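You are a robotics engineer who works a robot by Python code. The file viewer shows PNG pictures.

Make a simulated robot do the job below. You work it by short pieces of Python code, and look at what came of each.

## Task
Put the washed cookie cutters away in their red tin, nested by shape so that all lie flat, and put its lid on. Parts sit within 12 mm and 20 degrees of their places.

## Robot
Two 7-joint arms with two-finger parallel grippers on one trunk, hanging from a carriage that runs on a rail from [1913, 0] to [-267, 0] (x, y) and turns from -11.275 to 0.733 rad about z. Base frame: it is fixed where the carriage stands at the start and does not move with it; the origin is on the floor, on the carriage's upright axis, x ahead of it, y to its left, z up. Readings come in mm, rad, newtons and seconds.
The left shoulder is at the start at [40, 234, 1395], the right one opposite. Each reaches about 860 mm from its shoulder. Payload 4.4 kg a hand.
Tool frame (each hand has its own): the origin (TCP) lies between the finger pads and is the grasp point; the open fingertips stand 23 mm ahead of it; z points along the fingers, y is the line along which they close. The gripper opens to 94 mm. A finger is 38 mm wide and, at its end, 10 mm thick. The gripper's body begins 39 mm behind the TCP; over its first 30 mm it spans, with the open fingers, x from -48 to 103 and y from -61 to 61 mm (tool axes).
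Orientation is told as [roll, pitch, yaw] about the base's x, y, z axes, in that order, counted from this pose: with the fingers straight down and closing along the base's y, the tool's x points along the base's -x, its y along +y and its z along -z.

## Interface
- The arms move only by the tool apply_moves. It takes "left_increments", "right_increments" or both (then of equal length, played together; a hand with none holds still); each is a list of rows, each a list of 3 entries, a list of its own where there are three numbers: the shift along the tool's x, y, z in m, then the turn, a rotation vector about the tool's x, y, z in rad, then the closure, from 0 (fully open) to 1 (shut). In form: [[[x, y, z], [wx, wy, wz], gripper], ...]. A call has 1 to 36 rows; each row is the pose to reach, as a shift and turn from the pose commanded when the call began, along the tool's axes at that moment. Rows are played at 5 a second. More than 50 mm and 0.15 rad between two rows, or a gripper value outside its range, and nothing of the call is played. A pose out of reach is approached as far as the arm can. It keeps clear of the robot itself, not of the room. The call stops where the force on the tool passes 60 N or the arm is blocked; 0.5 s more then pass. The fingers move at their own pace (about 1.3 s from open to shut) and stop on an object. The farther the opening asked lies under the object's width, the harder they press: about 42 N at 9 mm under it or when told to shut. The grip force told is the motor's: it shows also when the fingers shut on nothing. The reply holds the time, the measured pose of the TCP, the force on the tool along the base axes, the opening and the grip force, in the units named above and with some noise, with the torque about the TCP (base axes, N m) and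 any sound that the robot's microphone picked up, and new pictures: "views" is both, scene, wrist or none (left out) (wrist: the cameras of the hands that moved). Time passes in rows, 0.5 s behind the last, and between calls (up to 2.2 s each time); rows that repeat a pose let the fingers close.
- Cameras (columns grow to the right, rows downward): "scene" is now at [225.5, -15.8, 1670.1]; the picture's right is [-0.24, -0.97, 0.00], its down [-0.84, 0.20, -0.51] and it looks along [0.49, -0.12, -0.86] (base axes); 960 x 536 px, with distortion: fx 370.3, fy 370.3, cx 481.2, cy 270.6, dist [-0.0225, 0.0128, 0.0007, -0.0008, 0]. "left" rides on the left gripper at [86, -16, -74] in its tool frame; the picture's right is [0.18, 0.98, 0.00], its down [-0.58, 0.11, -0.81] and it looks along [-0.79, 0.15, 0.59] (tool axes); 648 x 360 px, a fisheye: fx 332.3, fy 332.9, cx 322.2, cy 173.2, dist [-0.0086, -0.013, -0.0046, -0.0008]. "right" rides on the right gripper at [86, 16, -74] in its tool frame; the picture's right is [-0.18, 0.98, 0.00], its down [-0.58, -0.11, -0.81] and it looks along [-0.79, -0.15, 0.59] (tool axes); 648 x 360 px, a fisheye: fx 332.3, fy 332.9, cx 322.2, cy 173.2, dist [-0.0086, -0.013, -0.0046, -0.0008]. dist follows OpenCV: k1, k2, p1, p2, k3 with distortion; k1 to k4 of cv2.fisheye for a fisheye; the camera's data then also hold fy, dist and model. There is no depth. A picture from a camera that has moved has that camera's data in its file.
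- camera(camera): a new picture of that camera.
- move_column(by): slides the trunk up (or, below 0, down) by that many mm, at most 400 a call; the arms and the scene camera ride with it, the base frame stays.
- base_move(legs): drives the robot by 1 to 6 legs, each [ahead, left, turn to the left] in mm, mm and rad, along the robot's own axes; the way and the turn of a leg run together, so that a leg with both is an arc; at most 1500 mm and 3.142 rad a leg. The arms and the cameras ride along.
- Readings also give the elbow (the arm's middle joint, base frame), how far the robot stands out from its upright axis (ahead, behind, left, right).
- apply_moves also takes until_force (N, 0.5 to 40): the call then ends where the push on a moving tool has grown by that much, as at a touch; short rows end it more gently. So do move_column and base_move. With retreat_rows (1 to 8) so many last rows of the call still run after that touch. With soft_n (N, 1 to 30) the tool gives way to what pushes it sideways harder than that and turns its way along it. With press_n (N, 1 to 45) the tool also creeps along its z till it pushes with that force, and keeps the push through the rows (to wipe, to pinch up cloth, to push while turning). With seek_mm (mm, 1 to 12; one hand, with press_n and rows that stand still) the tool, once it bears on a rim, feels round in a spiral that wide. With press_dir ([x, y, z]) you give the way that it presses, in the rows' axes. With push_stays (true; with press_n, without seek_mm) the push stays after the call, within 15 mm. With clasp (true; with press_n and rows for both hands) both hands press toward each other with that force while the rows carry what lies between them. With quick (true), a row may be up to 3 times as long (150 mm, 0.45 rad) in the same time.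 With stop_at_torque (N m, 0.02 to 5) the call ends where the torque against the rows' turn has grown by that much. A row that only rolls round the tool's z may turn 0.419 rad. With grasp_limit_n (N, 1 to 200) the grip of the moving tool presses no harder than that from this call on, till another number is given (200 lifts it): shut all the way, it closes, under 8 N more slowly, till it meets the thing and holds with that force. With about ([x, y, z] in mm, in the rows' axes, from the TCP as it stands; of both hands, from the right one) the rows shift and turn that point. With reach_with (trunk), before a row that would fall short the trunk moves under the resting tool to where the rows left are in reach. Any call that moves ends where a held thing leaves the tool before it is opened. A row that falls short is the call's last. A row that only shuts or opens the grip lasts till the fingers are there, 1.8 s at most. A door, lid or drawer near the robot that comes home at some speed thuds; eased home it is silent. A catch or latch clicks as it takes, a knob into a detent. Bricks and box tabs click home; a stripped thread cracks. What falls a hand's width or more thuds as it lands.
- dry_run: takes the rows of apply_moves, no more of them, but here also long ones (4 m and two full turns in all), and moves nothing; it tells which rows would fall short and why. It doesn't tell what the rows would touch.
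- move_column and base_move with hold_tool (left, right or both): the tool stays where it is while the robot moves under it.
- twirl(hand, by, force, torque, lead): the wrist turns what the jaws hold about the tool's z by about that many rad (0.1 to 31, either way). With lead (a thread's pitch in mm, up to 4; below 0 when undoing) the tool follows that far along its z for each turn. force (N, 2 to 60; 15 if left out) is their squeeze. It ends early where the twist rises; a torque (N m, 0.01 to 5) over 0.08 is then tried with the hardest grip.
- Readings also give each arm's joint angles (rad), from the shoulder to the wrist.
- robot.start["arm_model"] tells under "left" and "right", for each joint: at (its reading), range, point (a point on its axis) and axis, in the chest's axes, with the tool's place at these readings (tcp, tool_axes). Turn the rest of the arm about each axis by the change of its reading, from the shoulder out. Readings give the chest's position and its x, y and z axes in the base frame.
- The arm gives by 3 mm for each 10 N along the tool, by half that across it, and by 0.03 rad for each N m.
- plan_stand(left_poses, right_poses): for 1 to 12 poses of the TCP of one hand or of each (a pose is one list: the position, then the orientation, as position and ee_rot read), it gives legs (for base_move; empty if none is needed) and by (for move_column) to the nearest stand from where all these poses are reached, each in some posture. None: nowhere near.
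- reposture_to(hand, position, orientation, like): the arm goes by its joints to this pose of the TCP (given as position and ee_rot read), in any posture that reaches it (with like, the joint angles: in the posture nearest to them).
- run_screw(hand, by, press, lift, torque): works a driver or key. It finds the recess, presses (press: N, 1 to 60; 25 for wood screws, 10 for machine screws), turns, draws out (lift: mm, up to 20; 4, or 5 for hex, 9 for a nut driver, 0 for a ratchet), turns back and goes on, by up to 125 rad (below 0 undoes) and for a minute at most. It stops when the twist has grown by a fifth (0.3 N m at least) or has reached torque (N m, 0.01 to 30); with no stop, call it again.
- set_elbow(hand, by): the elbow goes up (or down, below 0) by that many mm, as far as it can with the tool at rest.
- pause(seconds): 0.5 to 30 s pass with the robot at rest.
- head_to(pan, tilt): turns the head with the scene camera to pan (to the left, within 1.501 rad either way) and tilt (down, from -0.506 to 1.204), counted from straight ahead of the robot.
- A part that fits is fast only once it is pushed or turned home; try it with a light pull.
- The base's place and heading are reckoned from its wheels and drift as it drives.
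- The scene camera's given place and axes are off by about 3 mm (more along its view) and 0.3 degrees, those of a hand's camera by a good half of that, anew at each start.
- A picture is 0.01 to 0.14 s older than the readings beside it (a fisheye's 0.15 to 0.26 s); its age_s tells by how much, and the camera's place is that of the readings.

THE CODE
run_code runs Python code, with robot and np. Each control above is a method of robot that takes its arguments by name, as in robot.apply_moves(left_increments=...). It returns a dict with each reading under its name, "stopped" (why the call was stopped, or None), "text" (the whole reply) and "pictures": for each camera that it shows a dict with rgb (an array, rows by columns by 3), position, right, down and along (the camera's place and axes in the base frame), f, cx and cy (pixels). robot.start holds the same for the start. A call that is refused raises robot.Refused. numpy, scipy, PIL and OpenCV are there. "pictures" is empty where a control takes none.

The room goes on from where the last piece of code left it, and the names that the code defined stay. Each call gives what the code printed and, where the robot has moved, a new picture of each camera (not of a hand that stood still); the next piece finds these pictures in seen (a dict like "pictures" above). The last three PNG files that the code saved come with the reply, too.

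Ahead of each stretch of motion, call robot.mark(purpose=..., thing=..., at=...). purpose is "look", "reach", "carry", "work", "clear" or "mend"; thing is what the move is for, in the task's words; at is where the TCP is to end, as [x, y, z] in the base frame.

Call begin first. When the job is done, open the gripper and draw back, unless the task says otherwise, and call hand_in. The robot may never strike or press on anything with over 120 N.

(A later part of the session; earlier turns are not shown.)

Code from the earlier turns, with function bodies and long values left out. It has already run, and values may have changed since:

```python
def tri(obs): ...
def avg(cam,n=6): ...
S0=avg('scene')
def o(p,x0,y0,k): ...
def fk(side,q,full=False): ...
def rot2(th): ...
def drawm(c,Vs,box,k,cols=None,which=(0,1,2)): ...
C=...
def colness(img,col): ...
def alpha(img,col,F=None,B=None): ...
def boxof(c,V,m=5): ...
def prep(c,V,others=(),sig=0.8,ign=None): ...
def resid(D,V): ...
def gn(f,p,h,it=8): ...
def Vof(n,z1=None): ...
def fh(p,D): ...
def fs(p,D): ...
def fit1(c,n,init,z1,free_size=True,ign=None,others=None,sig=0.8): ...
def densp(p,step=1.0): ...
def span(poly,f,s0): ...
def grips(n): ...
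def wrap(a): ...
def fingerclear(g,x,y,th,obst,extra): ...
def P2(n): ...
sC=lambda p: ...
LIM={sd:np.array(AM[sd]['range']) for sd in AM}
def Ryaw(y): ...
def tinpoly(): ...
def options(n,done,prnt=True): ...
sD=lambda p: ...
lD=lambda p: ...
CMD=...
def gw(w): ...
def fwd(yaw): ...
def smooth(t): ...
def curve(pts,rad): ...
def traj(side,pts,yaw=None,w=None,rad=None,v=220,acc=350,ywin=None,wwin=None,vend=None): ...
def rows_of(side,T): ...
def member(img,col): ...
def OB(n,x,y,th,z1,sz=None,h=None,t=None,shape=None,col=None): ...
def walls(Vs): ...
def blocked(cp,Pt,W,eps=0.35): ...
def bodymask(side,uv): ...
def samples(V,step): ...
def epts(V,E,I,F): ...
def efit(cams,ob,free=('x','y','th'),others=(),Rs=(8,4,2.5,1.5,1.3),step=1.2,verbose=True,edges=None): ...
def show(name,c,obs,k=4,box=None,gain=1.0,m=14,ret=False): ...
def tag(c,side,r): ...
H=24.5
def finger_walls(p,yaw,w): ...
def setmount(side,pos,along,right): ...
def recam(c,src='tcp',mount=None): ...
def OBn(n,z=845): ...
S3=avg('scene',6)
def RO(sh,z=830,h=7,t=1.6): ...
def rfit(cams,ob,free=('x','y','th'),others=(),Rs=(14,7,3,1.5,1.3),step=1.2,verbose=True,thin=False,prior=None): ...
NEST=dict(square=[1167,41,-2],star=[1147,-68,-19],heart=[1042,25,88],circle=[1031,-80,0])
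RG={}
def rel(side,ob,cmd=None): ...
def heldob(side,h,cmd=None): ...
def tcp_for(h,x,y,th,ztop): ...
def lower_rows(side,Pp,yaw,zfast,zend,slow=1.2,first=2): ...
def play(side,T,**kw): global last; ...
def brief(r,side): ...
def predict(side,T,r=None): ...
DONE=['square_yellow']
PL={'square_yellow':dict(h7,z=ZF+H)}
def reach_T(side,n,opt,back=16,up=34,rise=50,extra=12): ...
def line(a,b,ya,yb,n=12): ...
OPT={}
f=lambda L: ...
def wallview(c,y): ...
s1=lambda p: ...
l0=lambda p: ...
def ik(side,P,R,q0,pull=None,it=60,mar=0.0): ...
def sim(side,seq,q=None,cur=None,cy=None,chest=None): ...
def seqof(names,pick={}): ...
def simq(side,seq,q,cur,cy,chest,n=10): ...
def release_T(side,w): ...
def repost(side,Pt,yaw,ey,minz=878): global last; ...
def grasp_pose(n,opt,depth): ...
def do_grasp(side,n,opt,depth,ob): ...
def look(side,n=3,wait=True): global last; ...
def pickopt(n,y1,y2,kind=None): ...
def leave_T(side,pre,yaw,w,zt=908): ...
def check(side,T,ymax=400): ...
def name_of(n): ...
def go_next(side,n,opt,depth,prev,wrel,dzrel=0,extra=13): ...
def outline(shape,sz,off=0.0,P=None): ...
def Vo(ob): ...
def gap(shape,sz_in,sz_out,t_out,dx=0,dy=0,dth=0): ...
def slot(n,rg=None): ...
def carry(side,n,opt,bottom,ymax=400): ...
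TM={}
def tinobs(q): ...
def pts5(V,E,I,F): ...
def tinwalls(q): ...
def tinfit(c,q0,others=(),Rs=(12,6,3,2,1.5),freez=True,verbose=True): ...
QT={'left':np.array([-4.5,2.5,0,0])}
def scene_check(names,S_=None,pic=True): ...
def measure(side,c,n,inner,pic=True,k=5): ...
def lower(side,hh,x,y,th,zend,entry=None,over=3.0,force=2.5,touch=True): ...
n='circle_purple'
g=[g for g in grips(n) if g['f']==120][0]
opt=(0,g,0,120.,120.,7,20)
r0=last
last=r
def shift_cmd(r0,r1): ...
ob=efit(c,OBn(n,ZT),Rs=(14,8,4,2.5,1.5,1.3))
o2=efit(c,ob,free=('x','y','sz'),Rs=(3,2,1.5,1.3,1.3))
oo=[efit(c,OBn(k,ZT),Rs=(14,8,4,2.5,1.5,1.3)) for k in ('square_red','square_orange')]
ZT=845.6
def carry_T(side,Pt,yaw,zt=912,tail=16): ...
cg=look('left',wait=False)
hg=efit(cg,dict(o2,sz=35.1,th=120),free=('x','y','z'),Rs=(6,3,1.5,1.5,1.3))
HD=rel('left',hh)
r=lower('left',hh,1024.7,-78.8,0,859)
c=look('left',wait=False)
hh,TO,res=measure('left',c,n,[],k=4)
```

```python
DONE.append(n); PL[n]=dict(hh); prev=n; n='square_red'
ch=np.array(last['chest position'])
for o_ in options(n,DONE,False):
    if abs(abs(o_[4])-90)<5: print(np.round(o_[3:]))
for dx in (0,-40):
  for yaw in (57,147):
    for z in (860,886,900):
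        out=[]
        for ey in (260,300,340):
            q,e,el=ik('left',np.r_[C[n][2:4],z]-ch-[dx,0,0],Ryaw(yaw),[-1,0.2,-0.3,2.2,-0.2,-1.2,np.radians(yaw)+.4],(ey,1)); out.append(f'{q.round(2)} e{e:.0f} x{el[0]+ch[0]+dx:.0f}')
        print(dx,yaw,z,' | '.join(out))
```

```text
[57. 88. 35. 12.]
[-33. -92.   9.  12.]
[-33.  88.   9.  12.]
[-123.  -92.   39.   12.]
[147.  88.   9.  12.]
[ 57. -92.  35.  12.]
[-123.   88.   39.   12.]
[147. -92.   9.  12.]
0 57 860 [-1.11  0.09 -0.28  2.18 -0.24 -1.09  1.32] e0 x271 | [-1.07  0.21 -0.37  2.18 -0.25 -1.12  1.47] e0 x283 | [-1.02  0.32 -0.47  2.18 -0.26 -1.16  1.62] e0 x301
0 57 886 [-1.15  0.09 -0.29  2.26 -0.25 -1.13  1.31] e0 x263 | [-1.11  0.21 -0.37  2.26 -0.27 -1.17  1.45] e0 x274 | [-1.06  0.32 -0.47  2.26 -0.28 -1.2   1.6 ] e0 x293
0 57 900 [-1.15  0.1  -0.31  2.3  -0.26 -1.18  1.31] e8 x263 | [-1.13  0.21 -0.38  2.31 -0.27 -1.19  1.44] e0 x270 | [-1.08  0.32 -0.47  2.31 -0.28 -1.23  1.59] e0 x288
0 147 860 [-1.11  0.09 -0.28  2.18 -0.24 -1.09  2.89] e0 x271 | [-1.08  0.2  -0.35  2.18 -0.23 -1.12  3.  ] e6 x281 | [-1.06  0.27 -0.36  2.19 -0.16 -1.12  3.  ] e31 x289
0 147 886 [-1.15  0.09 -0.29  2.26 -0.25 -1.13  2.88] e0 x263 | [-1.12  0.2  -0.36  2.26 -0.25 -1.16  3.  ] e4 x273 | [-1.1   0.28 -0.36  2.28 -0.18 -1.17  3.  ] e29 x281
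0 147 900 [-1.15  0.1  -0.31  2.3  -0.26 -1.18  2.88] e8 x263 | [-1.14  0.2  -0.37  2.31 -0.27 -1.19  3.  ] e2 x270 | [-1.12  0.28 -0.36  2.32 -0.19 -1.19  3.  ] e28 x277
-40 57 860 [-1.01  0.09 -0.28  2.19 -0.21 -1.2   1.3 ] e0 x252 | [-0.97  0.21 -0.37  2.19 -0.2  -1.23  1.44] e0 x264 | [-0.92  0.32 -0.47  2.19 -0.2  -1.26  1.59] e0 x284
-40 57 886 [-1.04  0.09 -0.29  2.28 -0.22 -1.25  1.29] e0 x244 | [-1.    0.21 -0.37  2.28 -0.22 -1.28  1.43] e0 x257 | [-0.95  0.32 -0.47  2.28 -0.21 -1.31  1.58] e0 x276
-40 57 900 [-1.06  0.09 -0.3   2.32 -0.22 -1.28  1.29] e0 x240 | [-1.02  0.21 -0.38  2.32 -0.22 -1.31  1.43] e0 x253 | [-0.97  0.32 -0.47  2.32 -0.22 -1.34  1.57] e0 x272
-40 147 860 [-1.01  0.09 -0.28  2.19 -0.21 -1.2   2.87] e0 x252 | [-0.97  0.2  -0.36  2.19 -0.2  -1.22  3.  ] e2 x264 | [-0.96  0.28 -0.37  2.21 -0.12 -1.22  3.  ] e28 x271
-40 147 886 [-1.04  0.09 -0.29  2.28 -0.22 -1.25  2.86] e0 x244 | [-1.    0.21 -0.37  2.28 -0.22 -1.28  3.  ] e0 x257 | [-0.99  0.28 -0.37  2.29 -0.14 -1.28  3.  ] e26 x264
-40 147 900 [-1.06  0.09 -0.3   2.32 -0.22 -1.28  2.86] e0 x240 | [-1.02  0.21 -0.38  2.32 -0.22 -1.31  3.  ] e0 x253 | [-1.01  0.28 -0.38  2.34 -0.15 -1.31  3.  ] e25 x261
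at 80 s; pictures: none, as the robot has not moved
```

```python
opt=pickopt(n,57,88); G,yaw=grasp_pose(n,opt,8); pre=np.r_[G[:2],890]; p0=CMD['left']['p']
for u,zm in ((.45,935),(.55,925),(.65,920),(.75,915)):
    mid=p0+(pre-p0)*u; mid[2]=zm; ym=120+(yaw-120)*u*0.5
    T=traj('left',[np.r_[p0[:2],915],mid],yaw=ym,w=76,rad=[(35,50)],ywin=(32,0),wwin=(40,0)); q,E,e=predict('left',T)
    q1,e,el=ik('left',pre-ch,Ryaw(yaw),[-1.1,0.2,-0.37,2.26,-0.27,-1.17,1.45],(300,1))
    F=[fk('left',q+(q1-q)*t,True) for t in np.linspace(0,1,11)]
    print(u,mid.round(),'rows elbow',E[E[:,1].argmax()].round(),'joint path z',[round(f_[0][2]+ch[2]) for f_ in F],'elbow',[(round(f_[2][3][0]+ch[0]),round(f_[2][3][1])) for f_ in F[::3]])
```

```text
square_red s w 62.0 pick 57 35.0 place 88 11.5
0.45 [802.  30. 935.] rows elbow [ 612.  285. 1021.] joint path z [935, 921, 909, 898, 889, 883, 879, 877, 878, 882, 890] elbow [(612, 284), (492, 288), (382, 293), (295, 298)]
0.55 [752.  54. 925.] rows elbow [ 574.  322. 1028.] joint path z [925, 916, 908, 901, 895, 890, 886, 884, 883, 885, 890] elbow [(574, 321), (468, 314), (372, 308), (294, 302)]
0.65 [702.  79. 920.] rows elbow [ 539.  360. 1043.] joint path z [920, 915, 910, 906, 901, 897, 893, 890, 888, 888, 890] elbow [(539, 358), (447, 340), (362, 323), (292, 306)]
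0.75 [652. 104. 915.] rows elbow [ 508.  397. 1064.] joint path z [915, 913, 911, 908, 905, 901, 898, 895, 892, 890, 890] elbow [(508, 396), (428, 367), (354, 338), (290, 310)]
at 80 s; pictures: none, as the robot has not moved
```

```python
robot.mark(purpose='clear',thing=name_of(prev),at=[1026,-81,905])
r=play('left',release_T('left',42))
u=.6; mid=p0+(pre-p0)*u; mid[2]=924
T=traj('left',[np.r_[p0[:2],915],mid],yaw=120+(yaw-120)*u*.5,w=76,rad=[(35,50)],ywin=(32,0),wwin=(40,0)); check('left',T,380)
robot.mark(purpose='reach',thing=name_of(n),at=G.round().tolist())
r=play('left',T)
r=repost('left',pre,yaw,305)
c=look('left'); cpre=c
ob=efit(c,OBn(n,846.5),Rs=(14,8,4,2.5,1.5,1.3)); o2=efit(c,ob,free=('x','y','th','sz'),Rs=(3,2,1.5,1.3,1.3))
show('a.png',c,[o2],k=4); print(last['stands out'])
```

```text
t=80.9 left p=[1028.6, -79.6, 858.3] rot=[-0.003, 0.001, 2.095] F=[0.0, -0.1, 0.3] w=41.9 gf=0.0 el=[785.0, 130.6, 1088.8] q=[0.49, -0.23, -0.72, 0.94, 0.16, -1.46, 2.82] chz=1393.3
   >> left_mean force: [0.25, -0.12, 0.21]
   >> right_mean force: [0.21, -0.12, 0.05]
   cmd [1026.6  -81.1  858.4] 120.0 rows 1
pred [-0.15  0.35 -0.96  2.2   0.08 -1.83  2.79] elbow [ 556.  341. 1034.] err 0.0 | every row is in reach
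t=84.2 left p=[728.8, 66.2, 922.9] rot=[0.0, 0.0, 1.769] F=[0.1, -0.6, 0.1] w=76.0 gf=0.1 el=[516.3, 310.9, 1035.4] q=[-0.27, 0.27, -0.82, 2.2, -0.02, -1.82, 2.63] chz=1393.8
   cmd [727.   66.7 924. ] 101.2 rows 14
like [-1.11  0.22 -0.39  2.27 -0.28 -1.18  1.48] err 0.0 min z 885.0
t=86.7 left p=[528.0, 165.8, 890.0] rot=[-0.003, 0.003, 0.995] F=[0.7, -0.2, -0.4] w=76.0 gf=0.0 el=[274.1, 308.2, 1209.6] q=[-1.12, 0.22, -0.39, 2.26, -0.27, -1.17, 1.48] chz=1395.9
square_red {'x': 533.27, 'y': 169.79, 'th': -32.25} rms 0.26 in (170, 363) sd [0.04, 0.04, 0.09]
square_red {'x': 533.86, 'y': 169.86, 'th': -32.35, 'sz': 62.84} rms 0.17 in (296, 363) sd [0.03, 0.03, 0.07, 0.05]
[446.0, 358.0, 374.0, 574.0]
at 87 s; pictures: scene, left, a.png
```

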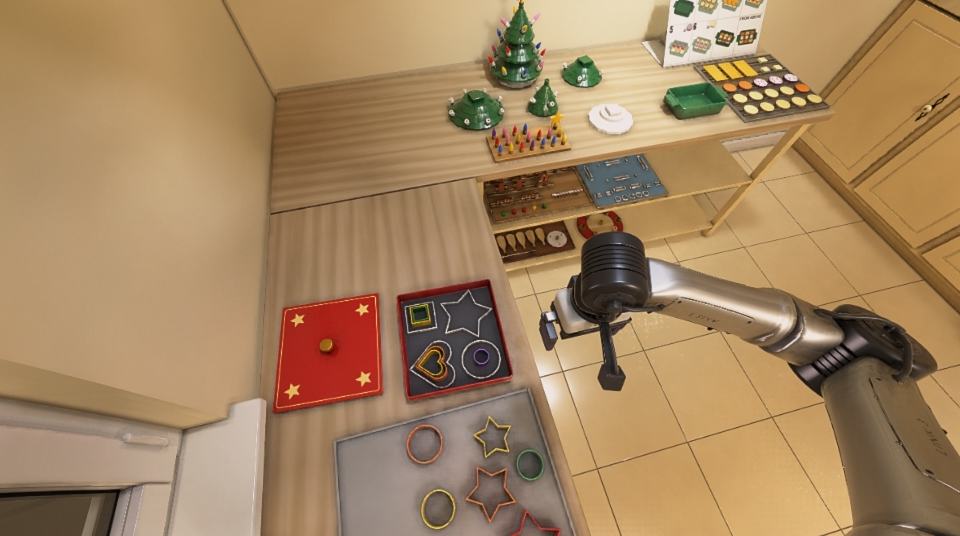

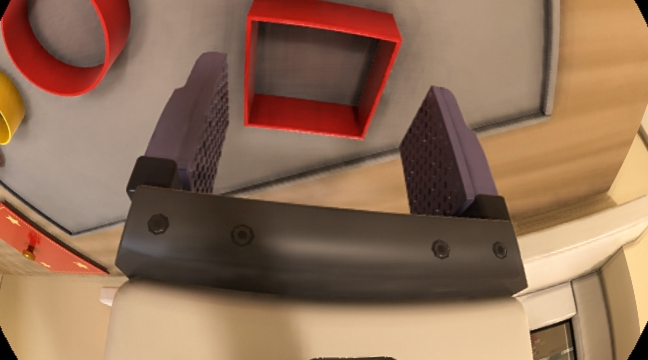

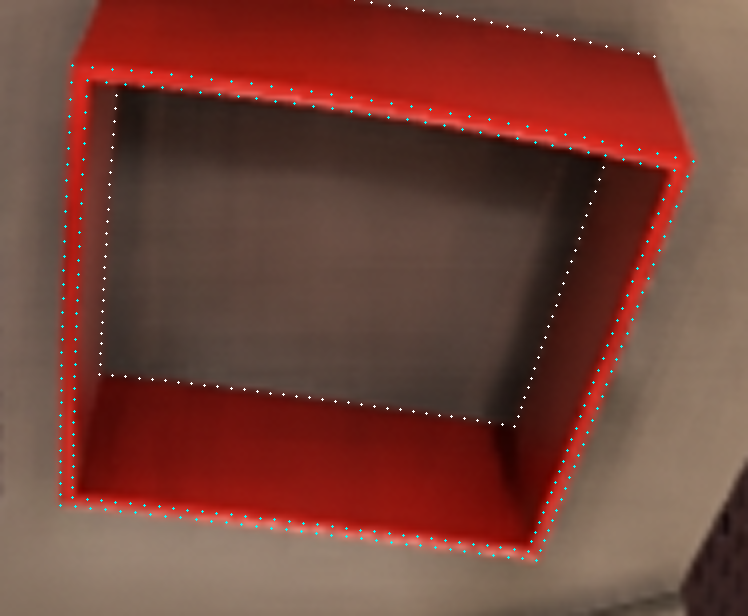

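```python
o3=efit(c,dict(o2,sz=62),free=('x','y','th','z'),Rs=(2,1.5,1.3))
r=do_grasp('left',n,opt,8,o3)
cg=look('left',wait=False); hg=efit(cg,dict(o3,th=o3['th']),free=('x','y','th','z'),Rs=(8,4,2,1.5,1.3)); HD=rel('left',hg); print(HD['d'],HD['dz'],HD['th'])
assert 59<r['left_gripper_width']<64
Pp,yaw=tcp_for(HD,1164.2,42.3,87.9+90*round((HD['th'])/90),900); print(Pp,yaw)
p0=CMD['left']['p']; end=np.array([Pp[0]-90-25,Pp[1],908])
T=traj('left',[np.r_[p0[:2],900],end],yaw=yaw,rad=[(14,40)],ywin=(30,0)); check('left',T,365)
robot.mark(purpose='carry',thing=name_of(n),at=[round(Pp[0]),round(Pp[1]),859])
r=play('left',T)
r0=last; r=robot.base_move(legs=[[90,0,0]]); last=r; brief(r,'left'); print(r['chest position']); shift_cmd(r0,r)
```

```text
square_red {'x': 533.34, 'y': 168.69, 'th': -32.37, 'z': 848.22} rms 0.16 in (295, 362) sd [0.04, 0.06, 0.07, 0.09]
t=89.9 left p=[531.7, 168.6, 860.7] rot=[0.001, 0.005, 1.004] F=[0.8, -0.3, -0.6] w=61.3 gf=12.0 el=[286.8, 305.6, 1192.3] q=[-1.06, 0.21, -0.37, 2.17, -0.24, -1.12, 1.48] chz=1395.8
   cmd [532.3 167.  860.6] 57.6 rows 5
square_red {'x': 532.76, 'y': 168.32, 'th': -32.6, 'z': 848.03} rms 0.22 in (292, 388) sd [0.04, 0.06, 0.07, 0.08]
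[1.36992775 0.2901732 ] -12.574357711566336 -90.2282524495595
[1164.44527332   40.92132545  912.57435771] 88.12825244955951
pred [ 0.31 -0.34 -0.1   1.31 -0.29 -1.67  1.72] elbow [ 279.  304. 1201.] err 0.0 | every row is in reach
t=94.0 left p=[1050.2, 41.0, 908.4] rot=[0.003, 0.001, 1.537] F=[0.0, 0.1, 0.3] w=61.3 gf=12.5 el=[751.1, 164.1, 1056.3] q=[0.35, -0.15, -0.35, 1.32, -0.01, -1.7, 1.92] chz=1393.9
   cmd [1049.4   40.9  908. ] 88.1 rows 18
t=95.4 left p=[1140.3, 41.1, 908.1] rot=[0.003, 0.003, 1.536] F=[-0.1, 0.3, 0.3] w=61.3 gf=12.4 el=[836.2, 166.7, 1059.1] q=[0.35, -0.15, -0.35, 1.32, -0.01, -1.7, 1.92] chz=1394.8
[642.5, 0.3, 1394.8]
shift [89.7  0.   0. ]
at 95 s; pictures: scene, right, left
```

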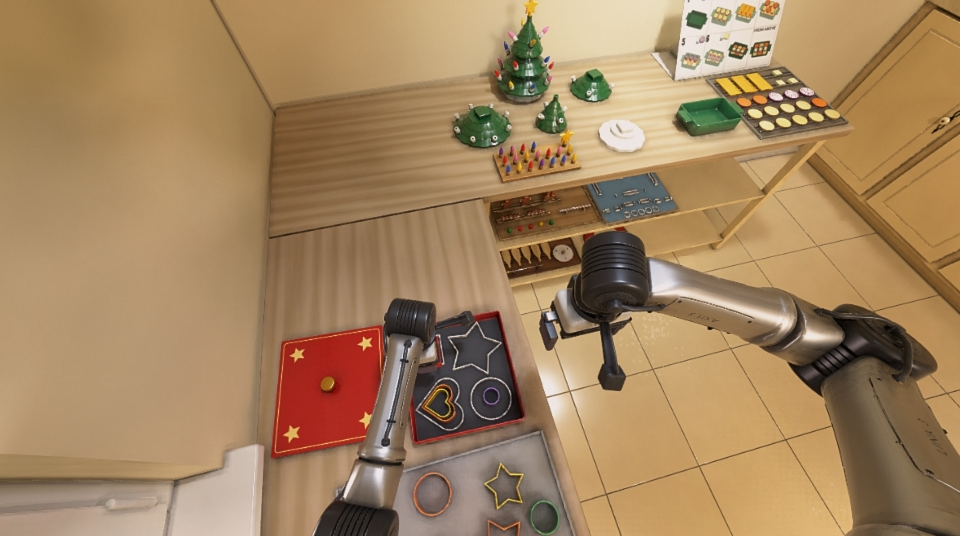

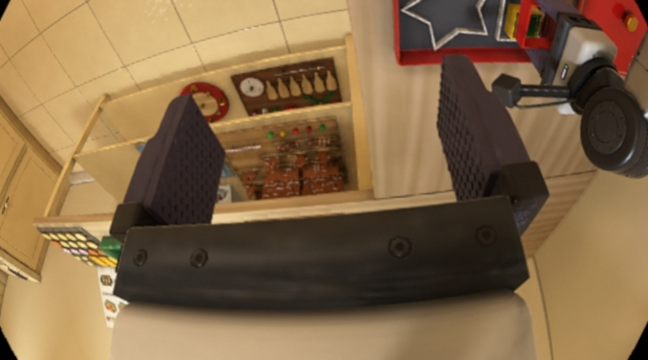

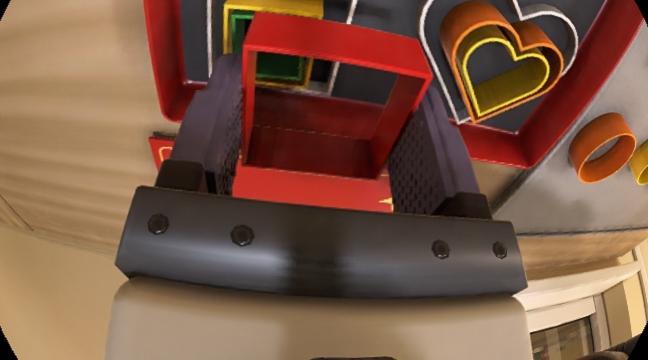

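```python
RH=10.3; ZF=821.6   # left-hand frame: floor 821.6, ridge top 831.9, cutter tops 846.1
for k in TM: TM[k]['h']=RH
PL['square_yellow'].update(x=1165,y=42.2,z=ZF+H); PL['square_green'].update(x=1165,y=42,z=ZF+H)
c=look('left'); hh=heldob('left',HD)
qt=tinfit(c,QT['left'],[hh]+list(PL.values())); x,y,th=slot(n,tinobs(qt)['square']); print(x,y,th)
Pp,yaw=tcp_for(HD,x+0.4,y,th+90*round((hh['th']-th)/90),838+H)
T=traj('left',[np.r_[Pp[:2],902],Pp],yaw=yaw,rad=[(15,10)],v=70,ywin=(0,25)); check('left',T)
r=play('left',T)
c=look('left',4)
hh,TO,res=measure('left',c,n,['square_yellow'])
```

```text
tin [-6.58  2.62  0.03 -0.1 ] rms 0.23 in 169 {'square': 61, 'heart': 136} sd [0.09 0.1  0.07 0.13]
1161.9516652420425 42.02973947028775 -2.089268006002738
pred [ 0.42 -0.17 -0.34  1.1  -0.01 -1.56  1.92] elbow [ 842.  164. 1062.] err 0.0 | every row is in reach
t=97.4 left p=[1163.5, 40.7, 874.9] rot=[0.003, 0.003, 1.536] F=[-0.2, 0.5, -0.1] w=61.3 gf=13.1 el=[863.2, 159.0, 1069.4] q=[0.42, -0.17, -0.33, 1.12, -0.01, -1.57, 1.91] chz=1394.7
   cmd [1162.6   40.7  875.1] 88.1 rows 6
square_red {'x': 1162.22, 'y': 41.59, 'th': -1.98, 'z': 862.88} rms 0.28 in (308, 388) sd [0.03, 0.06, 0.07, 0.07]
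  held [0.92 0.41] -12.2 -90.12 | at grip [1.37 0.29] -12.57 -90.23
tin [-5.91  2.9   0.28 -0.98] rms 0.15 in 229 {'circle': 20, 'square': 38, 'heart': 177} sd [0.1  0.06 0.03 0.12]
  slot by ridges [1162.37   42.61   -1.84]
square_yellow {'x': 1164.2, 'y': 38.19, 'th': -2.21} rms 0.2 in (51, 157) sd [0.06, 0.16, 0.33]
square_yellow {'x': 1163.62, 'y': 39.96, 'th': -2.01, 'z': 845.37} rms 0.18 in (85, 140) sd [0.04, 0.24, 0.22, 0.17]
  slot by square_yellow [1164.2    38.19] z 847.1
  slot by square_yellow [1163.62   39.96] z 845.4
at 98 s; pictures: scene, left, a.png
```

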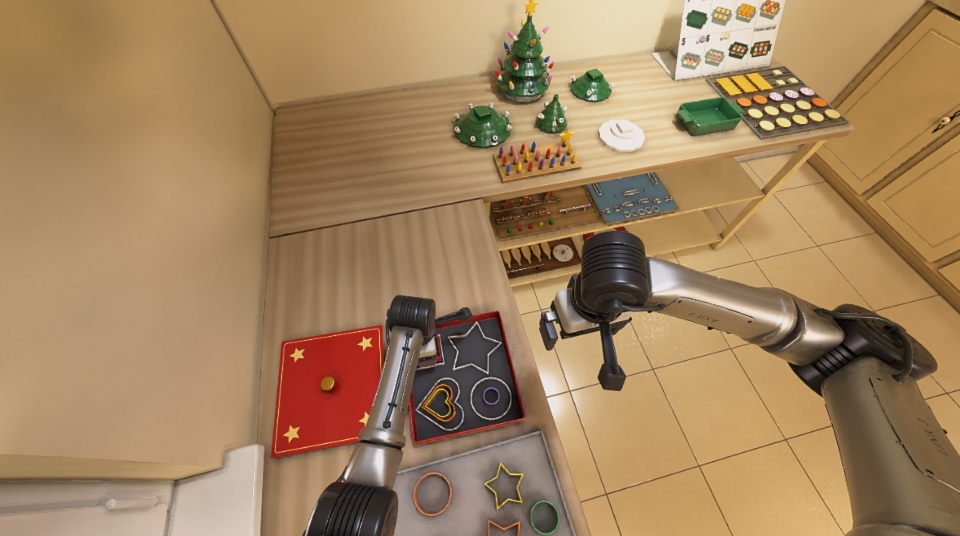

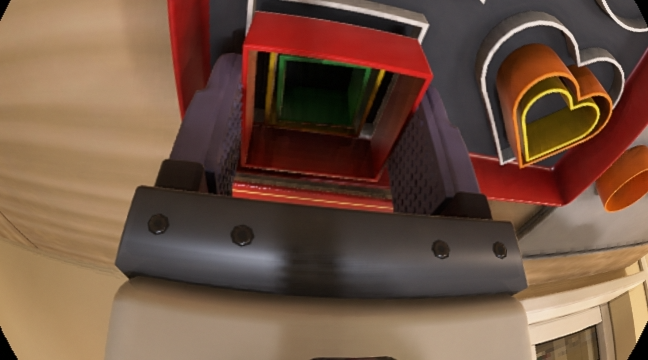

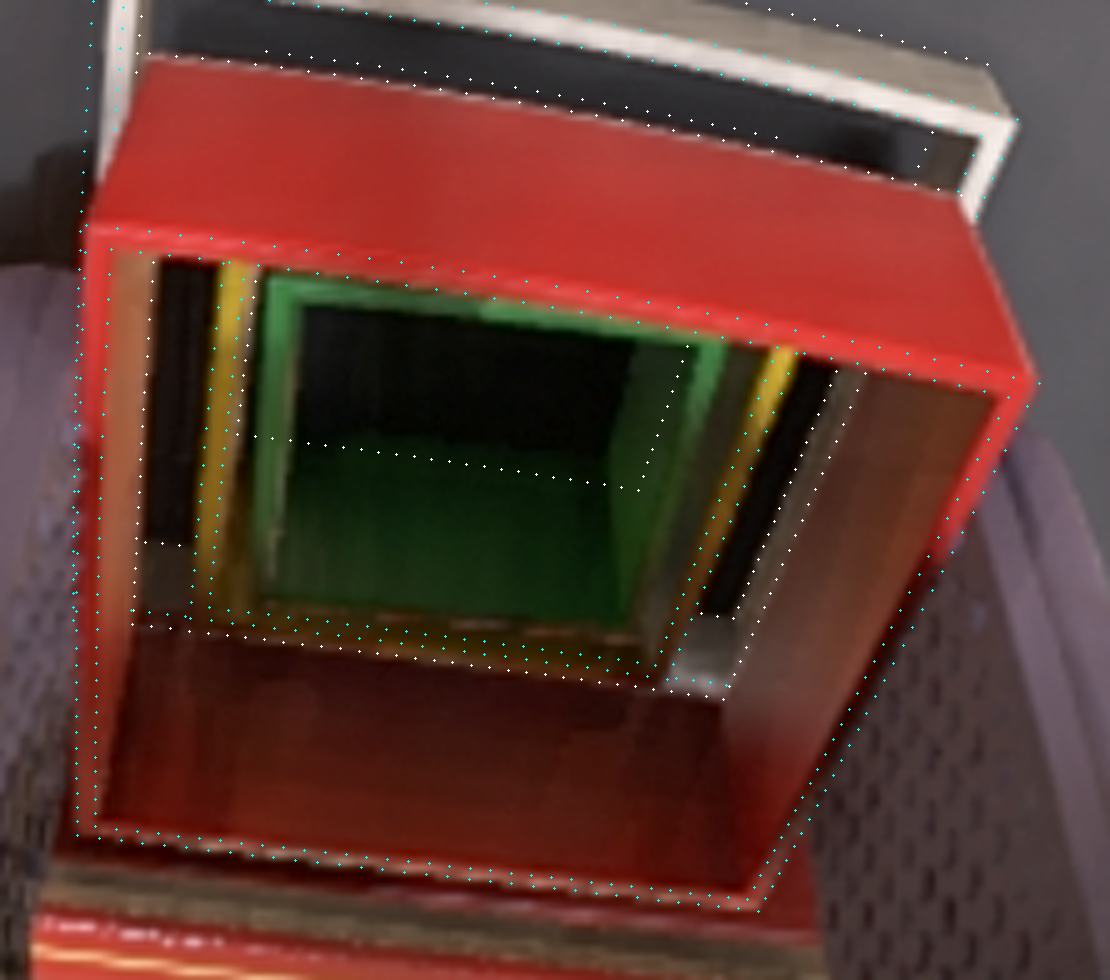

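```python
rs=rfit(c,dict(TO['square'],x=TO['square']['x']-1),others=[hh],free=('x','y','th','z'),Rs=(8,5,3,1.5,1.3))
rs2=rfit(c,dict(rs,z=831.9),others=[hh],free=('x','y','th','sz'),Rs=(5,3,1.5,1.3))
yy=res[0][1]
gg=efit(c,dict(PL['square_green'],x=1164,y=41,z=845.4,th=-2),others=[hh,yy],Rs=(8,4,2,1.5,1.3)); gg=efit(c,gg,others=[hh,yy],free=('x','y','th','z'),Rs=(2,1.5,1.3))
rh=rfit(c,TO['heart'],others=[hh]+[PL['heart_orange']],free=('x','y','th','z'),Rs=(3,1.5,1.3))
ho=efit(c,dict(PL['heart_orange'],x=1037,y=32),others=[PL['heart_yellow']],free=('x','y','th','z'),Rs=(5,3,1.5,1.3))
show('a.png',c,[hh,rs,gg],k=5,gain=1.4)
```

```text
ridge_square {'x': 1161.65, 'y': 43.54, 'th': -2.3, 'z': 828.71} rms 0.17 in (102, 207) sd [0.09, 0.09, 0.15, 0.19]
ridge_square {'x': 1162.06, 'y': 41.13, 'th': -2.37, 'sz': 71.0} rms 0.21 in (101, 203) sd [0.09, 0.08, 0.16, 0.11]
square_green {'x': 1163.77, 'y': 41.46, 'th': 0.95} rms 0.22 in (91, 171) sd [0.05, 0.06, 0.26]
square_green {'x': 1163.77, 'y': 42.23, 'th': 0.74, 'z': 844.29} rms 0.17 in (99, 156) sd [0.04, 0.22, 0.22, 0.3]
ridge_heart {'x': 1037.1, 'y': 27.47, 'th': 87.91, 'z': 830.94} rms 0.19 in (427, 427) sd [0.08, 0.05, 0.06, 0.1]
heart_orange {'x': 1037.48, 'y': 31.54, 'th': 87.68, 'z': 844.94} rms 0.17 in (281, 296) sd [0.13, 0.09, 0.13, 0.12]
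at 98 s; pictures: a.png
```

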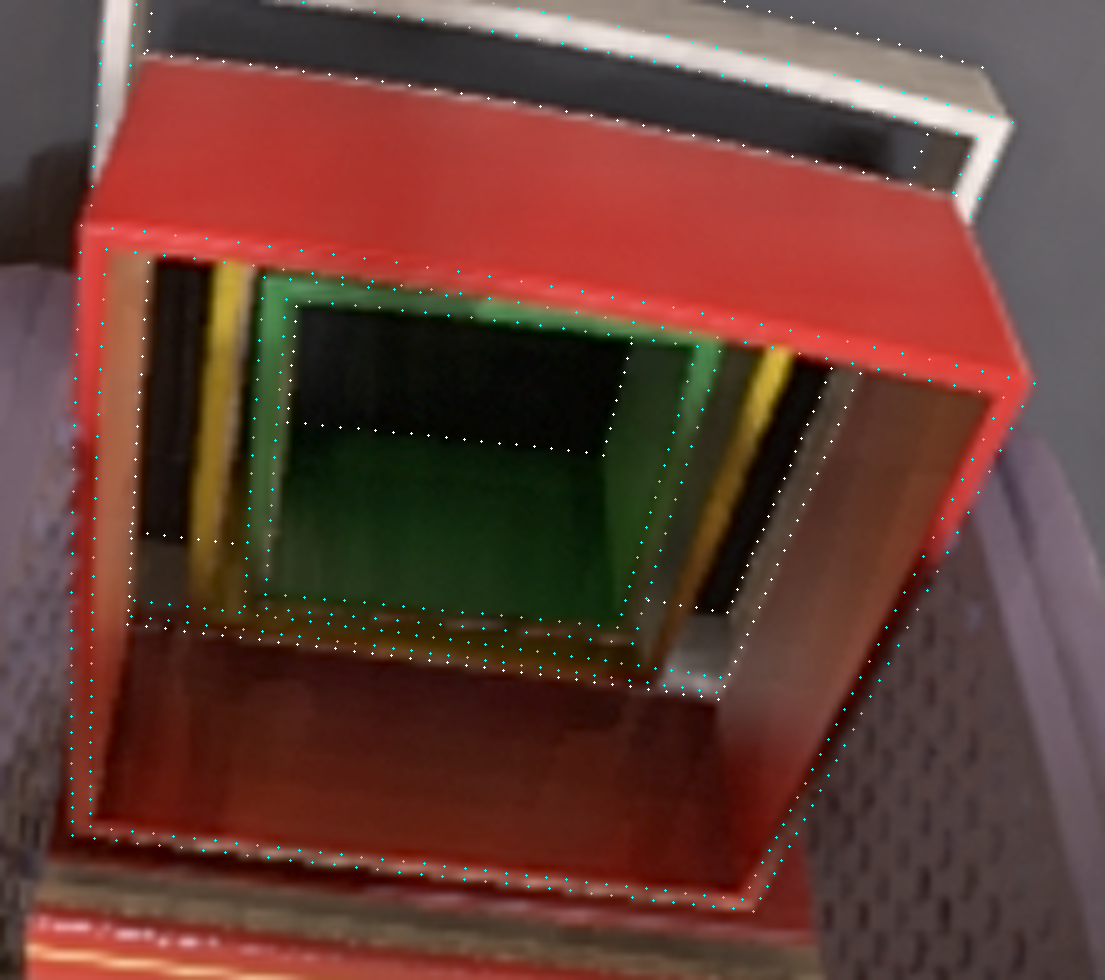

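```python
TM['square']['sz']=72.1; TM['star']['sz']=69.3
HD=rel('left',hh)
r=lower('left',hh,1162.8,41.7,-2.1,858.8,entry=867.7)
c=look('left',wait=False)
hh=efit(c,heldob('left',HD),free=('x','y','th','z'),Rs=(3,2,1.5,1.3,1.3))
yy=efit(c,dict(yy,z=hh['z'],y=41.5),others=[hh,gg],Rs=(5,3,1.5,1.3)); y2=efit(c,yy,others=[hh,gg],free=('x','y','th','z'),Rs=(2,1.5,1.3))
gg=efit(c,dict(gg,z=hh['z']),others=[hh,yy],Rs=(5,3,1.5,1.3))
rs=rfit(c,dict(rs,z=hh['z']-H+RH,sz=72.1,y=42),others=[hh],Rs=(5,3,1.5,1.3))
show('a.png',c,[hh,yy,gg,rs],k=5,gain=1.4)
```

```text
shift [0.6 0.1] turn -0.12
t=100.4 left p=[1164.4, 41.4, 858.5] rot=[0.003, 0.003, 1.536] F=[-0.3, 1.6, 0.4] w=61.3 gf=12.4 el=[869.6, 157.7, 1073.1] q=[0.43, -0.17, -0.32, 1.04, -0.01, -1.51, 1.91] chz=1394.7
   >> stopped in row 10 (left hand): the force on the tool changed by as much as was asked; the commanded pose now lies on the row's line, as far along as the tool got
   cmd [1163.2   40.8  858.5] 88.0 rows 11
square_red {'x': 1162.82, 'y': 42.11, 'th': -2.0, 'z': 846.05} rms 0.32 in (244, 388) sd [0.03, 0.07, 0.08, 0.07]
square_yellow {'x': 1163.03, 'y': 42.09, 'th': -2.06} rms 0.2 in (153, 159) sd [0.03, 0.04, 0.12]
square_yellow {'x': 1163.04, 'y': 42.03, 'th': -2.06, 'z': 846.11} rms 0.2 in (153, 159) sd [0.03, 0.11, 0.12, 0.11]
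square_green {'x': 1163.12, 'y': 41.68, 'th': 0.79} rms 0.24 in (119, 165) sd [0.04, 0.05, 0.21]
ridge_square {'x': 1161.3, 'y': 42.18, 'th': -2.2} rms 0.25 in (135, 152) sd [0.08, 0.03, 0.08]
at 100 s; pictures: scene, left, a.png
```

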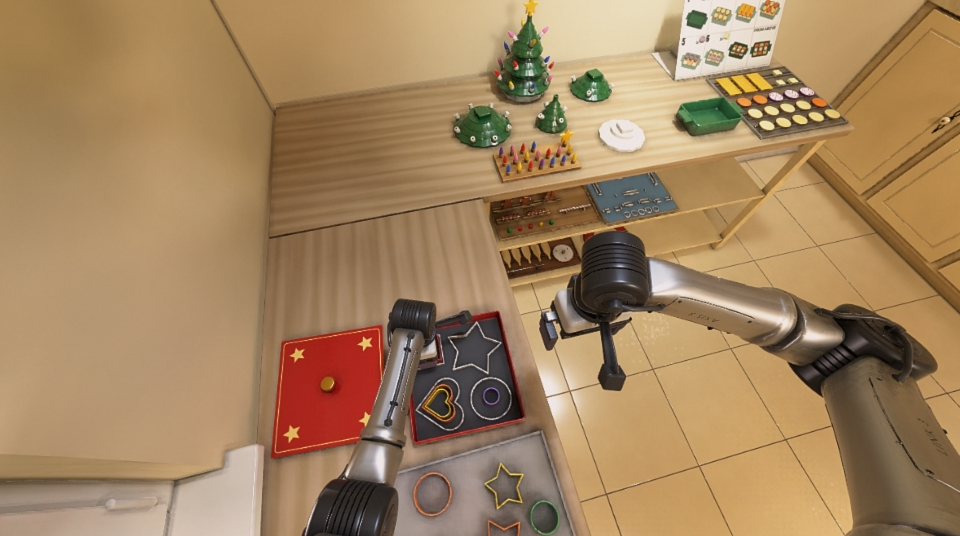

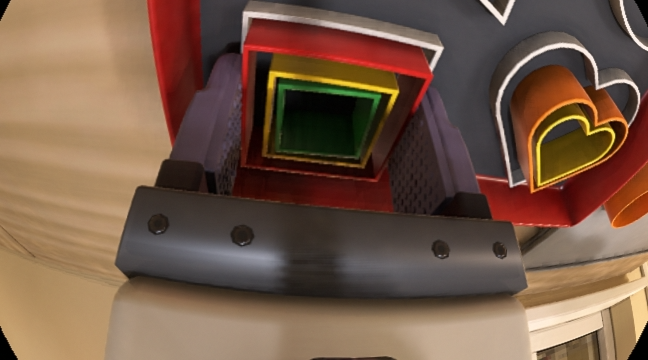

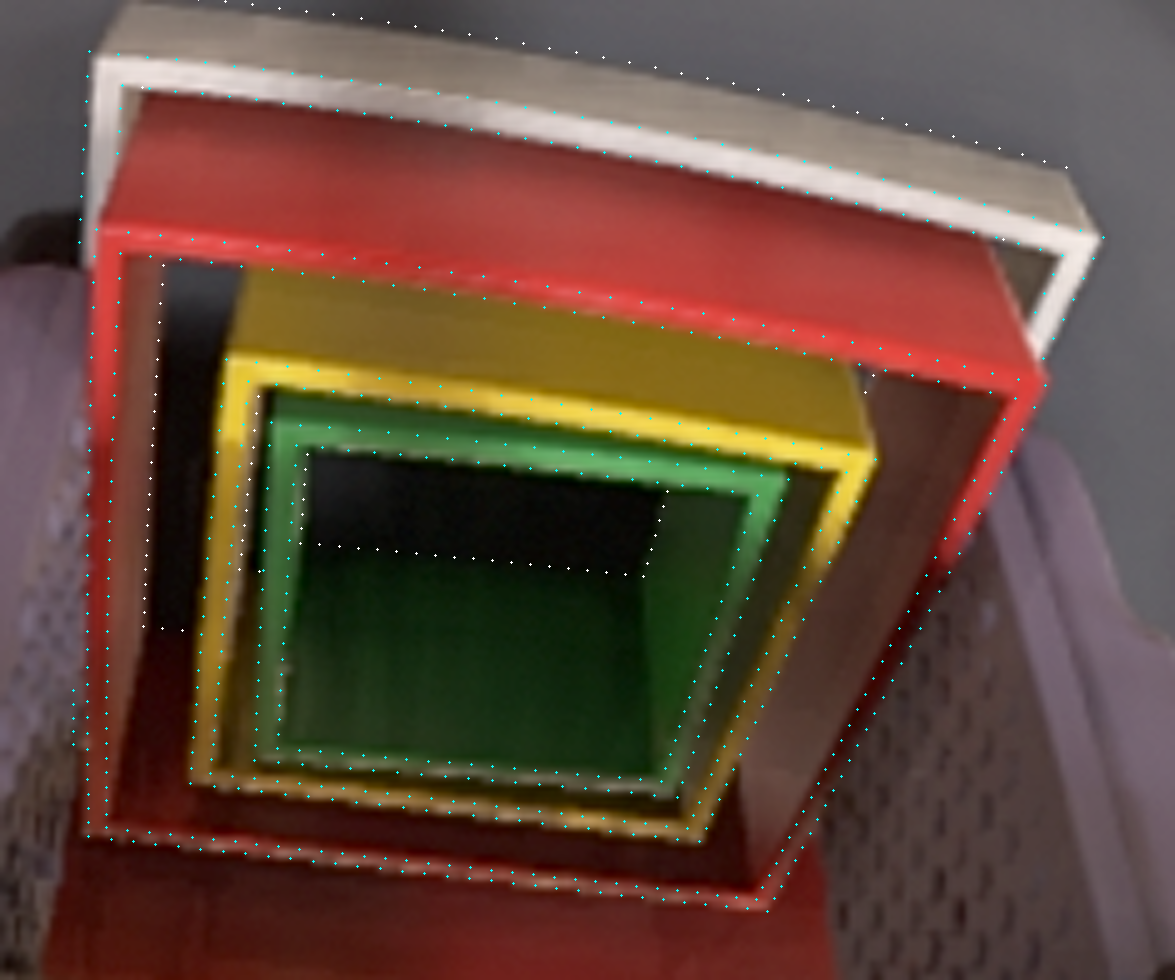

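```python
DONE.append(n); PL[n]=hh; PL['square_yellow']=yy; PL['square_green']=gg; prev=n
kn=tri([(S0,o((320,322),270,120,6)),(S3,np.array([327.5,383.]))]); print('knob top',kn)
park=np.array([kn[0][0]-8,kn[0][1]+3,925.])
p0=CMD['left']['p']; T=traj('left',[np.r_[p0[:2],925],park],yaw=10,w=60,rad=[(45,60)],ywin=(32,0),wwin=(40,0))
q,E,e=predict('left',T); print(q.round(2),E[E[:,1].argmax()].round(),E[-1].round())
```

```text
knob top (array([1139.9721975 ,  257.52396298,  857.74952349]), [array([-0.2, -0. ]), array([ 0.3, -0. ])])
[ 0.35  0.43 -0.46  1.55  0.53 -1.68  0.59] [ 827.  377. 1078.] [ 827.  377. 1078.]
at 100 s; pictures: none, as the robot has not moved
```

```python
robot.mark(purpose='clear',thing=name_of(prev),at=park.round().tolist())
r=play('left',release_T('left',67.5))
T=traj('left',[np.r_[p0[:2],925],park],yaw=15,w=60,rad=[(45,60)],ywin=(32,0),wwin=(45,0)); check('left',T,385)
r=play('left',T)
cl=look('left'); S7=avg('scene',8)
REST=['square_orange','heart_green','heart_red','circle_blue','circle_green','circle_yellow','circle_orange','circle_red','star_blue','star_green','star_yellow','star_orange','star_red']
for i,k in enumerate(REST): OPT[k]=options(k,DONE+REST[:i])
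def dry(side,seq):
    T=[(np.array(p,float),y,0.) for nm,p,y in seq]; return robot.dry_run(**{side+'_increments':rows_of(side,T)})['text']
for k in REST:
    o_=OPT[k][0]; sq_=[('a',[*C[k][2:4],900],o_[3]),('b',[*C[k][2:4],858],o_[3]),('c',[*C[k][2:4],912],o_[3]),('d',[*NEST[C[k][0]][:2],912],o_[4]),('e',[*NEST[C[k][0]][:2],858],o_[4])]
    print(k,dry('right',[('0',[950,-150,930],0)]+sq_))
```

```text
t=100.9 left p=[1164.3, 41.5, 858.4] rot=[0.003, 0.003, 1.536] F=[-0.3, 0.3, -0.2] w=67.3 gf=0.0 el=[869.6, 157.7, 1073.1] q=[0.43, -0.17, -0.32, 1.04, -0.01, -1.51, 1.91] chz=1394.7
   >> left_mean force: [-0.14, -0.12, 0.29]
   >> right_mean force: [0.15, -0.11, -0.05]
   cmd [1163.2   40.8  858.5] 88.0 rows 1
pred [ 0.34  0.41 -0.44  1.55  0.51 -1.69  0.66] elbow [ 825.  373. 1075.] err 0.0 | every row is in reach
t=104.7 left p=[1134.1, 261.2, 924.9] rot=[-0.001, 0.003, 0.262] F=[0.1, 0.2, -0.4] w=62.0 gf=0.0 el=[825.2, 370.4, 1075.6] q=[0.34, 0.41, -0.43, 1.54, 0.5, -1.7, 0.65] chz=1395.2
   cmd [1132.   260.5  925. ] 15.0 rows 16
square_orange s w53 pick -34 (4) place -2 (5) | s w53 pick 56 (27) place -2 (5) | s w53 pick 56 (27) place 88 (16) | s w53 pick -34 (4) place -92 (16)
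heart_green tc w38 pick 88 (12) place -2 (29) | sl w37 pick 41 (9) place -49 (25) | sl w37 pick 135 (15) place 45 (28) | sl w37 pick -45 (15) place -135 (28)
heart_red sl w81 pick -40 (34) place -49 (4) | sl w81 pick 54 (3) place 45 (12) | tc w84 pick 7 (33) place -2 (1) | sl w81 pick 140 (34) place 131 (4)
circle_blue c w44 pick 0 (27) place 0 (20) | c w44 pick 15 (22) place 0 (20) | c w44 pick -15 (24) place 0 (20) | c w44 pick 0 (27) place 15 (16)
circle_green c w53 pick 0 (6) place 0 (16) | c w53 pick -15 (5) place 0 (16) | c w53 pick 0 (6) place 15 (12) | c w53 pick 0 (6) place -15 (14)
circle_yellow c w62 pick 0 (8) place 0 (11) | c w62 pick 15 (7) place 0 (11) | c w62 pick -15 (6) place 0 (11) | c w62 pick 0 (8) place 15 (7)
circle_orange c w71 pick 0 (50) place 0 (7) | c w71 pick 15 (46) place 0 (7) | c w71 pick -15 (49) place 0 (7) | c w71 pick 0 (50) place -15 (6)
circle_red c w80 pick -45 (17) place -45 (5) | c w80 pick -15 (4) place -45 (6) | c w80 pick -60 (29) place -45 (6) | c w80 pick 30 (5) place 45 (3)
star_blue tn w43 pick -9 (9) place -2 (35) | nn w28 pick -27 (21) place -20 (31) | tn w43 pick 27 (9) place 34 (35) | tn w43 pick -45 (9) place -38 (32)
star_green tn w59 pick -37 (101) place -2 (26) | tn w59 pick 35 (102) place -2 (26) | tn w59 pick -1 (123) place 34 (29) | nn w38 pick 17 (138) place -20 (29)
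star_yellow tn w72 pick 16 (16) place -2 (18) | nn w49 pick -2 (6) place -20 (26) | tn w72 pick -20 (36) place -38 (22) | tn w72 pick -56 (7) place -2 (18)
star_orange tn w86 pick -35 (8) place -2 (9) | tn w86 pick 1 (28) place 34 (17) | tn w86 pick 37 (44) place -2 (9) | nn w59 pick 19 (17) place -20 (25)
star_red nn w69 pick -5 (622) place -20 (22) | nn w69 pick -5 (622) place 52 (8) | nb w69 pick 31 (643) place 16 (12) | nn w69 pick 67 (608) place 52 (8)
square_orange right hand would fall short: row 2, 3, 4 (row 2: the arm would meet the robot's body; short by 11.0 mm and 0.017 rad; another posture of the arm reaches the last pose; with reach_with the robot looks for a place from which the rows are in reach)
heart_green right hand would fall short: row 2, 3, 4 (row 2: joint 3, 5 at its end (1 is at the shoulder); short by 44.0 mm and 0.175 rad; another posture of the arm reaches the last pose; with reach_with the robot looks for a place from which the rows are in reach)
heart_red right hand would fall short: row 3 (row 3: joint 3, 5 at its end (1 is at the shoulder); short by 11.0 mm and 0.017 rad; another posture of the arm reaches the last pose; with reach_with the robot looks for a place from which the rows are in reach)
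circle_blue every row is in reach
circle_green every row is in reach
circle_yellow every row is in reach
circle_orange every row is in reach
circle_red every row is in reach
star_blue every row is in reach
star_green right hand would fall short: row 2, 3, 4, 5 (row 2: joint 3, 5 at its end (1 is at the shoulder); short by 205.0 mm and 0.279 rad; another posture of the arm reaches the last pose; with reach_with the robot looks for a place from which the rows are in reach)
star_yellow every row is in reach
star_orange every row is in reach
star_red every row is in reach
at 105 s; pictures: scene, left
```

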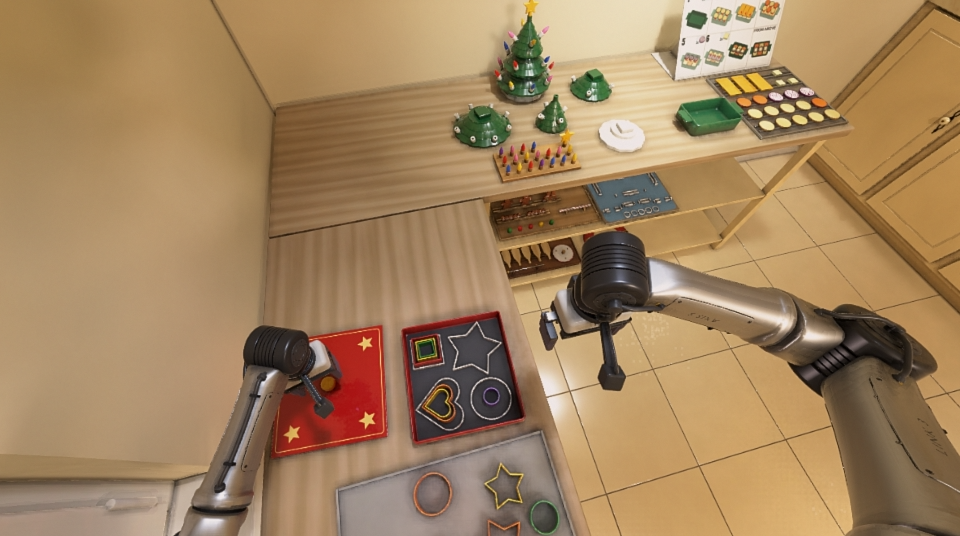

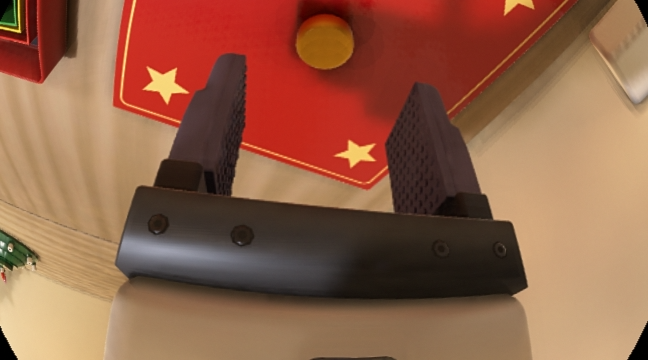

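```python
for sd in LIM: LIM[sd][1,0]=-0.17
ch=np.array(last['chest position'])
CH=dict(square_orange=(-34,-2),heart_green=(88,-2),heart_red=(-40,-49),circle_blue=(0,0),circle_green=(0,0),circle_yellow=(0,0),circle_orange=(0,0),circle_red=(-45,-45),star_blue=(-9,-2),star_green=(-37,-2),star_yellow=(16,-2),star_orange=(19,-20),star_red=(-5,-20))
def seq2(CH):
    S_=[]
    for k,(y1,y2) in CH.items(): S_+=[(k,[*C[k][2:4],905],y1),('  place',[*NEST[C[k][0]][:2],905],y2)]
    return S_
for ey in (-300,-400):
    p0=np.array([760,-100,980.]); q0,e,el=ik('right',p0-ch,Ryaw(0),[-0.4,0.2,-0.7,2.1,0,-1.7,0.6],(ey,1)); print('start',q0.round(2),e,(el+ch).round())
    for nm,q,E,mg,er in simq('right',seq2(CH),q0,p0,0,ch):
        if nm[0]!=' ': print(f'   {nm:14s}',q.round(2),round(er),end=' | ')
        else: print(q.round(2),round(er))
```

```text
start [-0.54  0.23 -0.71  2.46 -0.2  -1.9   0.66] 1.5337089797778048e-06 [ 512. -300. 1067.]
   square_orange  [-1.   -0.03 -1.04  1.78 -0.88 -1.27  1.65] 0 | [ 0.58 -0.17 -0.68  1.    0.24 -1.56  0.7 ] 0
   heart_green    [-0.2   0.57 -1.71  2.2  -0.27 -1.65  0.14] 0 | [ 0.25 -0.06 -0.73  1.53  0.12 -1.75  0.78] 0
   heart_red      [-0.91  0.27 -1.15  1.95 -0.74 -1.35  1.92] 0 | [ 0.16 -0.17 -0.57  1.53 -0.05 -1.75  1.44] 0
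   circle_blue    [-0.54  0.32 -1.35  2.06 -0.45 -1.62  1.31] 0 | [ 0.22  0.23 -0.74  1.74  0.32 -1.75  0.77] 0
   circle_green   [-0.28  0.49 -0.88  2.24  0.07 -1.68  0.98] 0 | [ 0.22  0.23 -0.74  1.74  0.32 -1.75  0.77] 0
   circle_yellow  [-0.17  0.05 -1.18  1.91 -0.14 -1.8   1.15] 0 | [ 0.22  0.23 -0.74  1.74  0.32 -1.75  0.77] 0
   circle_orange  [ 0.04 -0.02 -1.03  1.76  0.03 -1.8   1.04] 0 | [ 0.22  0.23 -0.74  1.74  0.32 -1.75  0.77] 0
   circle_red     [-0.58  0.02 -1.15  1.91 -0.52 -1.63  1.83] 0 | [ 0.1   0.06 -0.52  1.74  0.1  -1.8   1.32] 0
   star_blue      [-0.5   0.27 -1.22  2.1  -0.38 -1.66  1.32] 0 | [ 0.46  0.08 -0.66  1.32  0.34 -1.65  0.65] 0
   star_green     [-1.08  0.52 -0.96  2.09 -0.69 -1.16  1.87] 0 | [ 0.46  0.08 -0.65  1.32  0.33 -1.65  0.64] 0
   star_yellow    [-0.07  0.33 -0.94  2.08  0.14 -1.77  0.72] 0 | [ 0.46  0.07 -0.65  1.32  0.33 -1.65  0.64] 0
   star_orange    [-0.19  0.32 -1.11  2.14 -0.03 -1.76  0.79] 0 | [ 0.42  0.02 -0.55  1.32  0.23 -1.67  0.88] 0
   star_red       [-0.57  0.44 -1.02  2.25 -0.27 -1.58  1.14] 0 | [ 0.42  0.01 -0.54  1.32  0.22 -1.67  0.87] 0
start [-0.11  0.53 -1.16  2.46  0.11 -1.92  1.26] 4.430243252222098e-05 [ 659. -400. 1059.]
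   square_orange  [-0.59  0.1  -1.48  1.78 -0.57 -1.61  2.03] 0 | [ 0.62 -0.12 -0.81  1.    0.37 -1.53  0.77] 0
   heart_green    [-0.06  0.54 -1.87  2.2  -0.21 -1.69  0.27] 0 | [ 0.32  0.01 -0.85  1.53  0.25 -1.73  0.9 ] 0
   heart_red      [-0.77  0.31 -1.31  1.95 -0.67 -1.46  2.04] 0 | [ 0.19 -0.13 -0.63  1.53  0.01 -1.76  1.5 ] 0
   circle_blue    [-0.47  0.33 -1.42  2.06 -0.42 -1.65  1.38] 0 | [ 0.26  0.27 -0.81  1.74  0.38 -1.72  0.83] 0
   circle_green   [-0.22  0.53 -0.96  2.24  0.11 -1.68  1.06] 0 | [ 0.26  0.27 -0.81  1.74  0.38 -1.72  0.83] 0
   circle_yellow  [-0.11  0.07 -1.24  1.91 -0.08 -1.81  1.22] 0 | [ 0.26  0.27 -0.81  1.74  0.38 -1.72  0.83] 0
   circle_orange  [ 0.09  0.01 -1.09  1.76  0.09 -1.8   1.11] 0 | [ 0.26  0.27 -0.81  1.74  0.38 -1.72  0.83] 0
   circle_red     [-0.52  0.04 -1.21  1.91 -0.47 -1.67  1.9 ] 0 | [ 0.13  0.11 -0.58  1.74  0.17 -1.79  1.39] 0
   star_blue      [-0.43  0.29 -1.29  2.1  -0.33 -1.69  1.4 ] 0 | [ 0.49  0.12 -0.73  1.32  0.41 -1.63  0.7 ] 0
   star_green     [-0.99  0.57 -1.07  2.09 -0.68 -1.22  1.96] 0 | [ 0.49  0.11 -0.73  1.32  0.4  -1.63  0.69] 0
   star_yellow    [-0.    0.37 -1.01  2.08  0.19 -1.76  0.8 ] 0 | [ 0.49  0.11 -0.72  1.32  0.4  -1.63  0.69] 0
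   star_orange    [-0.13  0.35 -1.18  2.14  0.01 -1.76  0.88] 0 | [ 0.45  0.06 -0.63  1.32  0.31 -1.66  0.93] 0
   star_red       [-0.49  0.48 -1.11  2.25 -0.24 -1.61  1.23] 0 | [ 0.45  0.06 -0.62  1.32  0.3  -1.66  0.93] 0
at 105 s; pictures: none, as the robot has not moved
```

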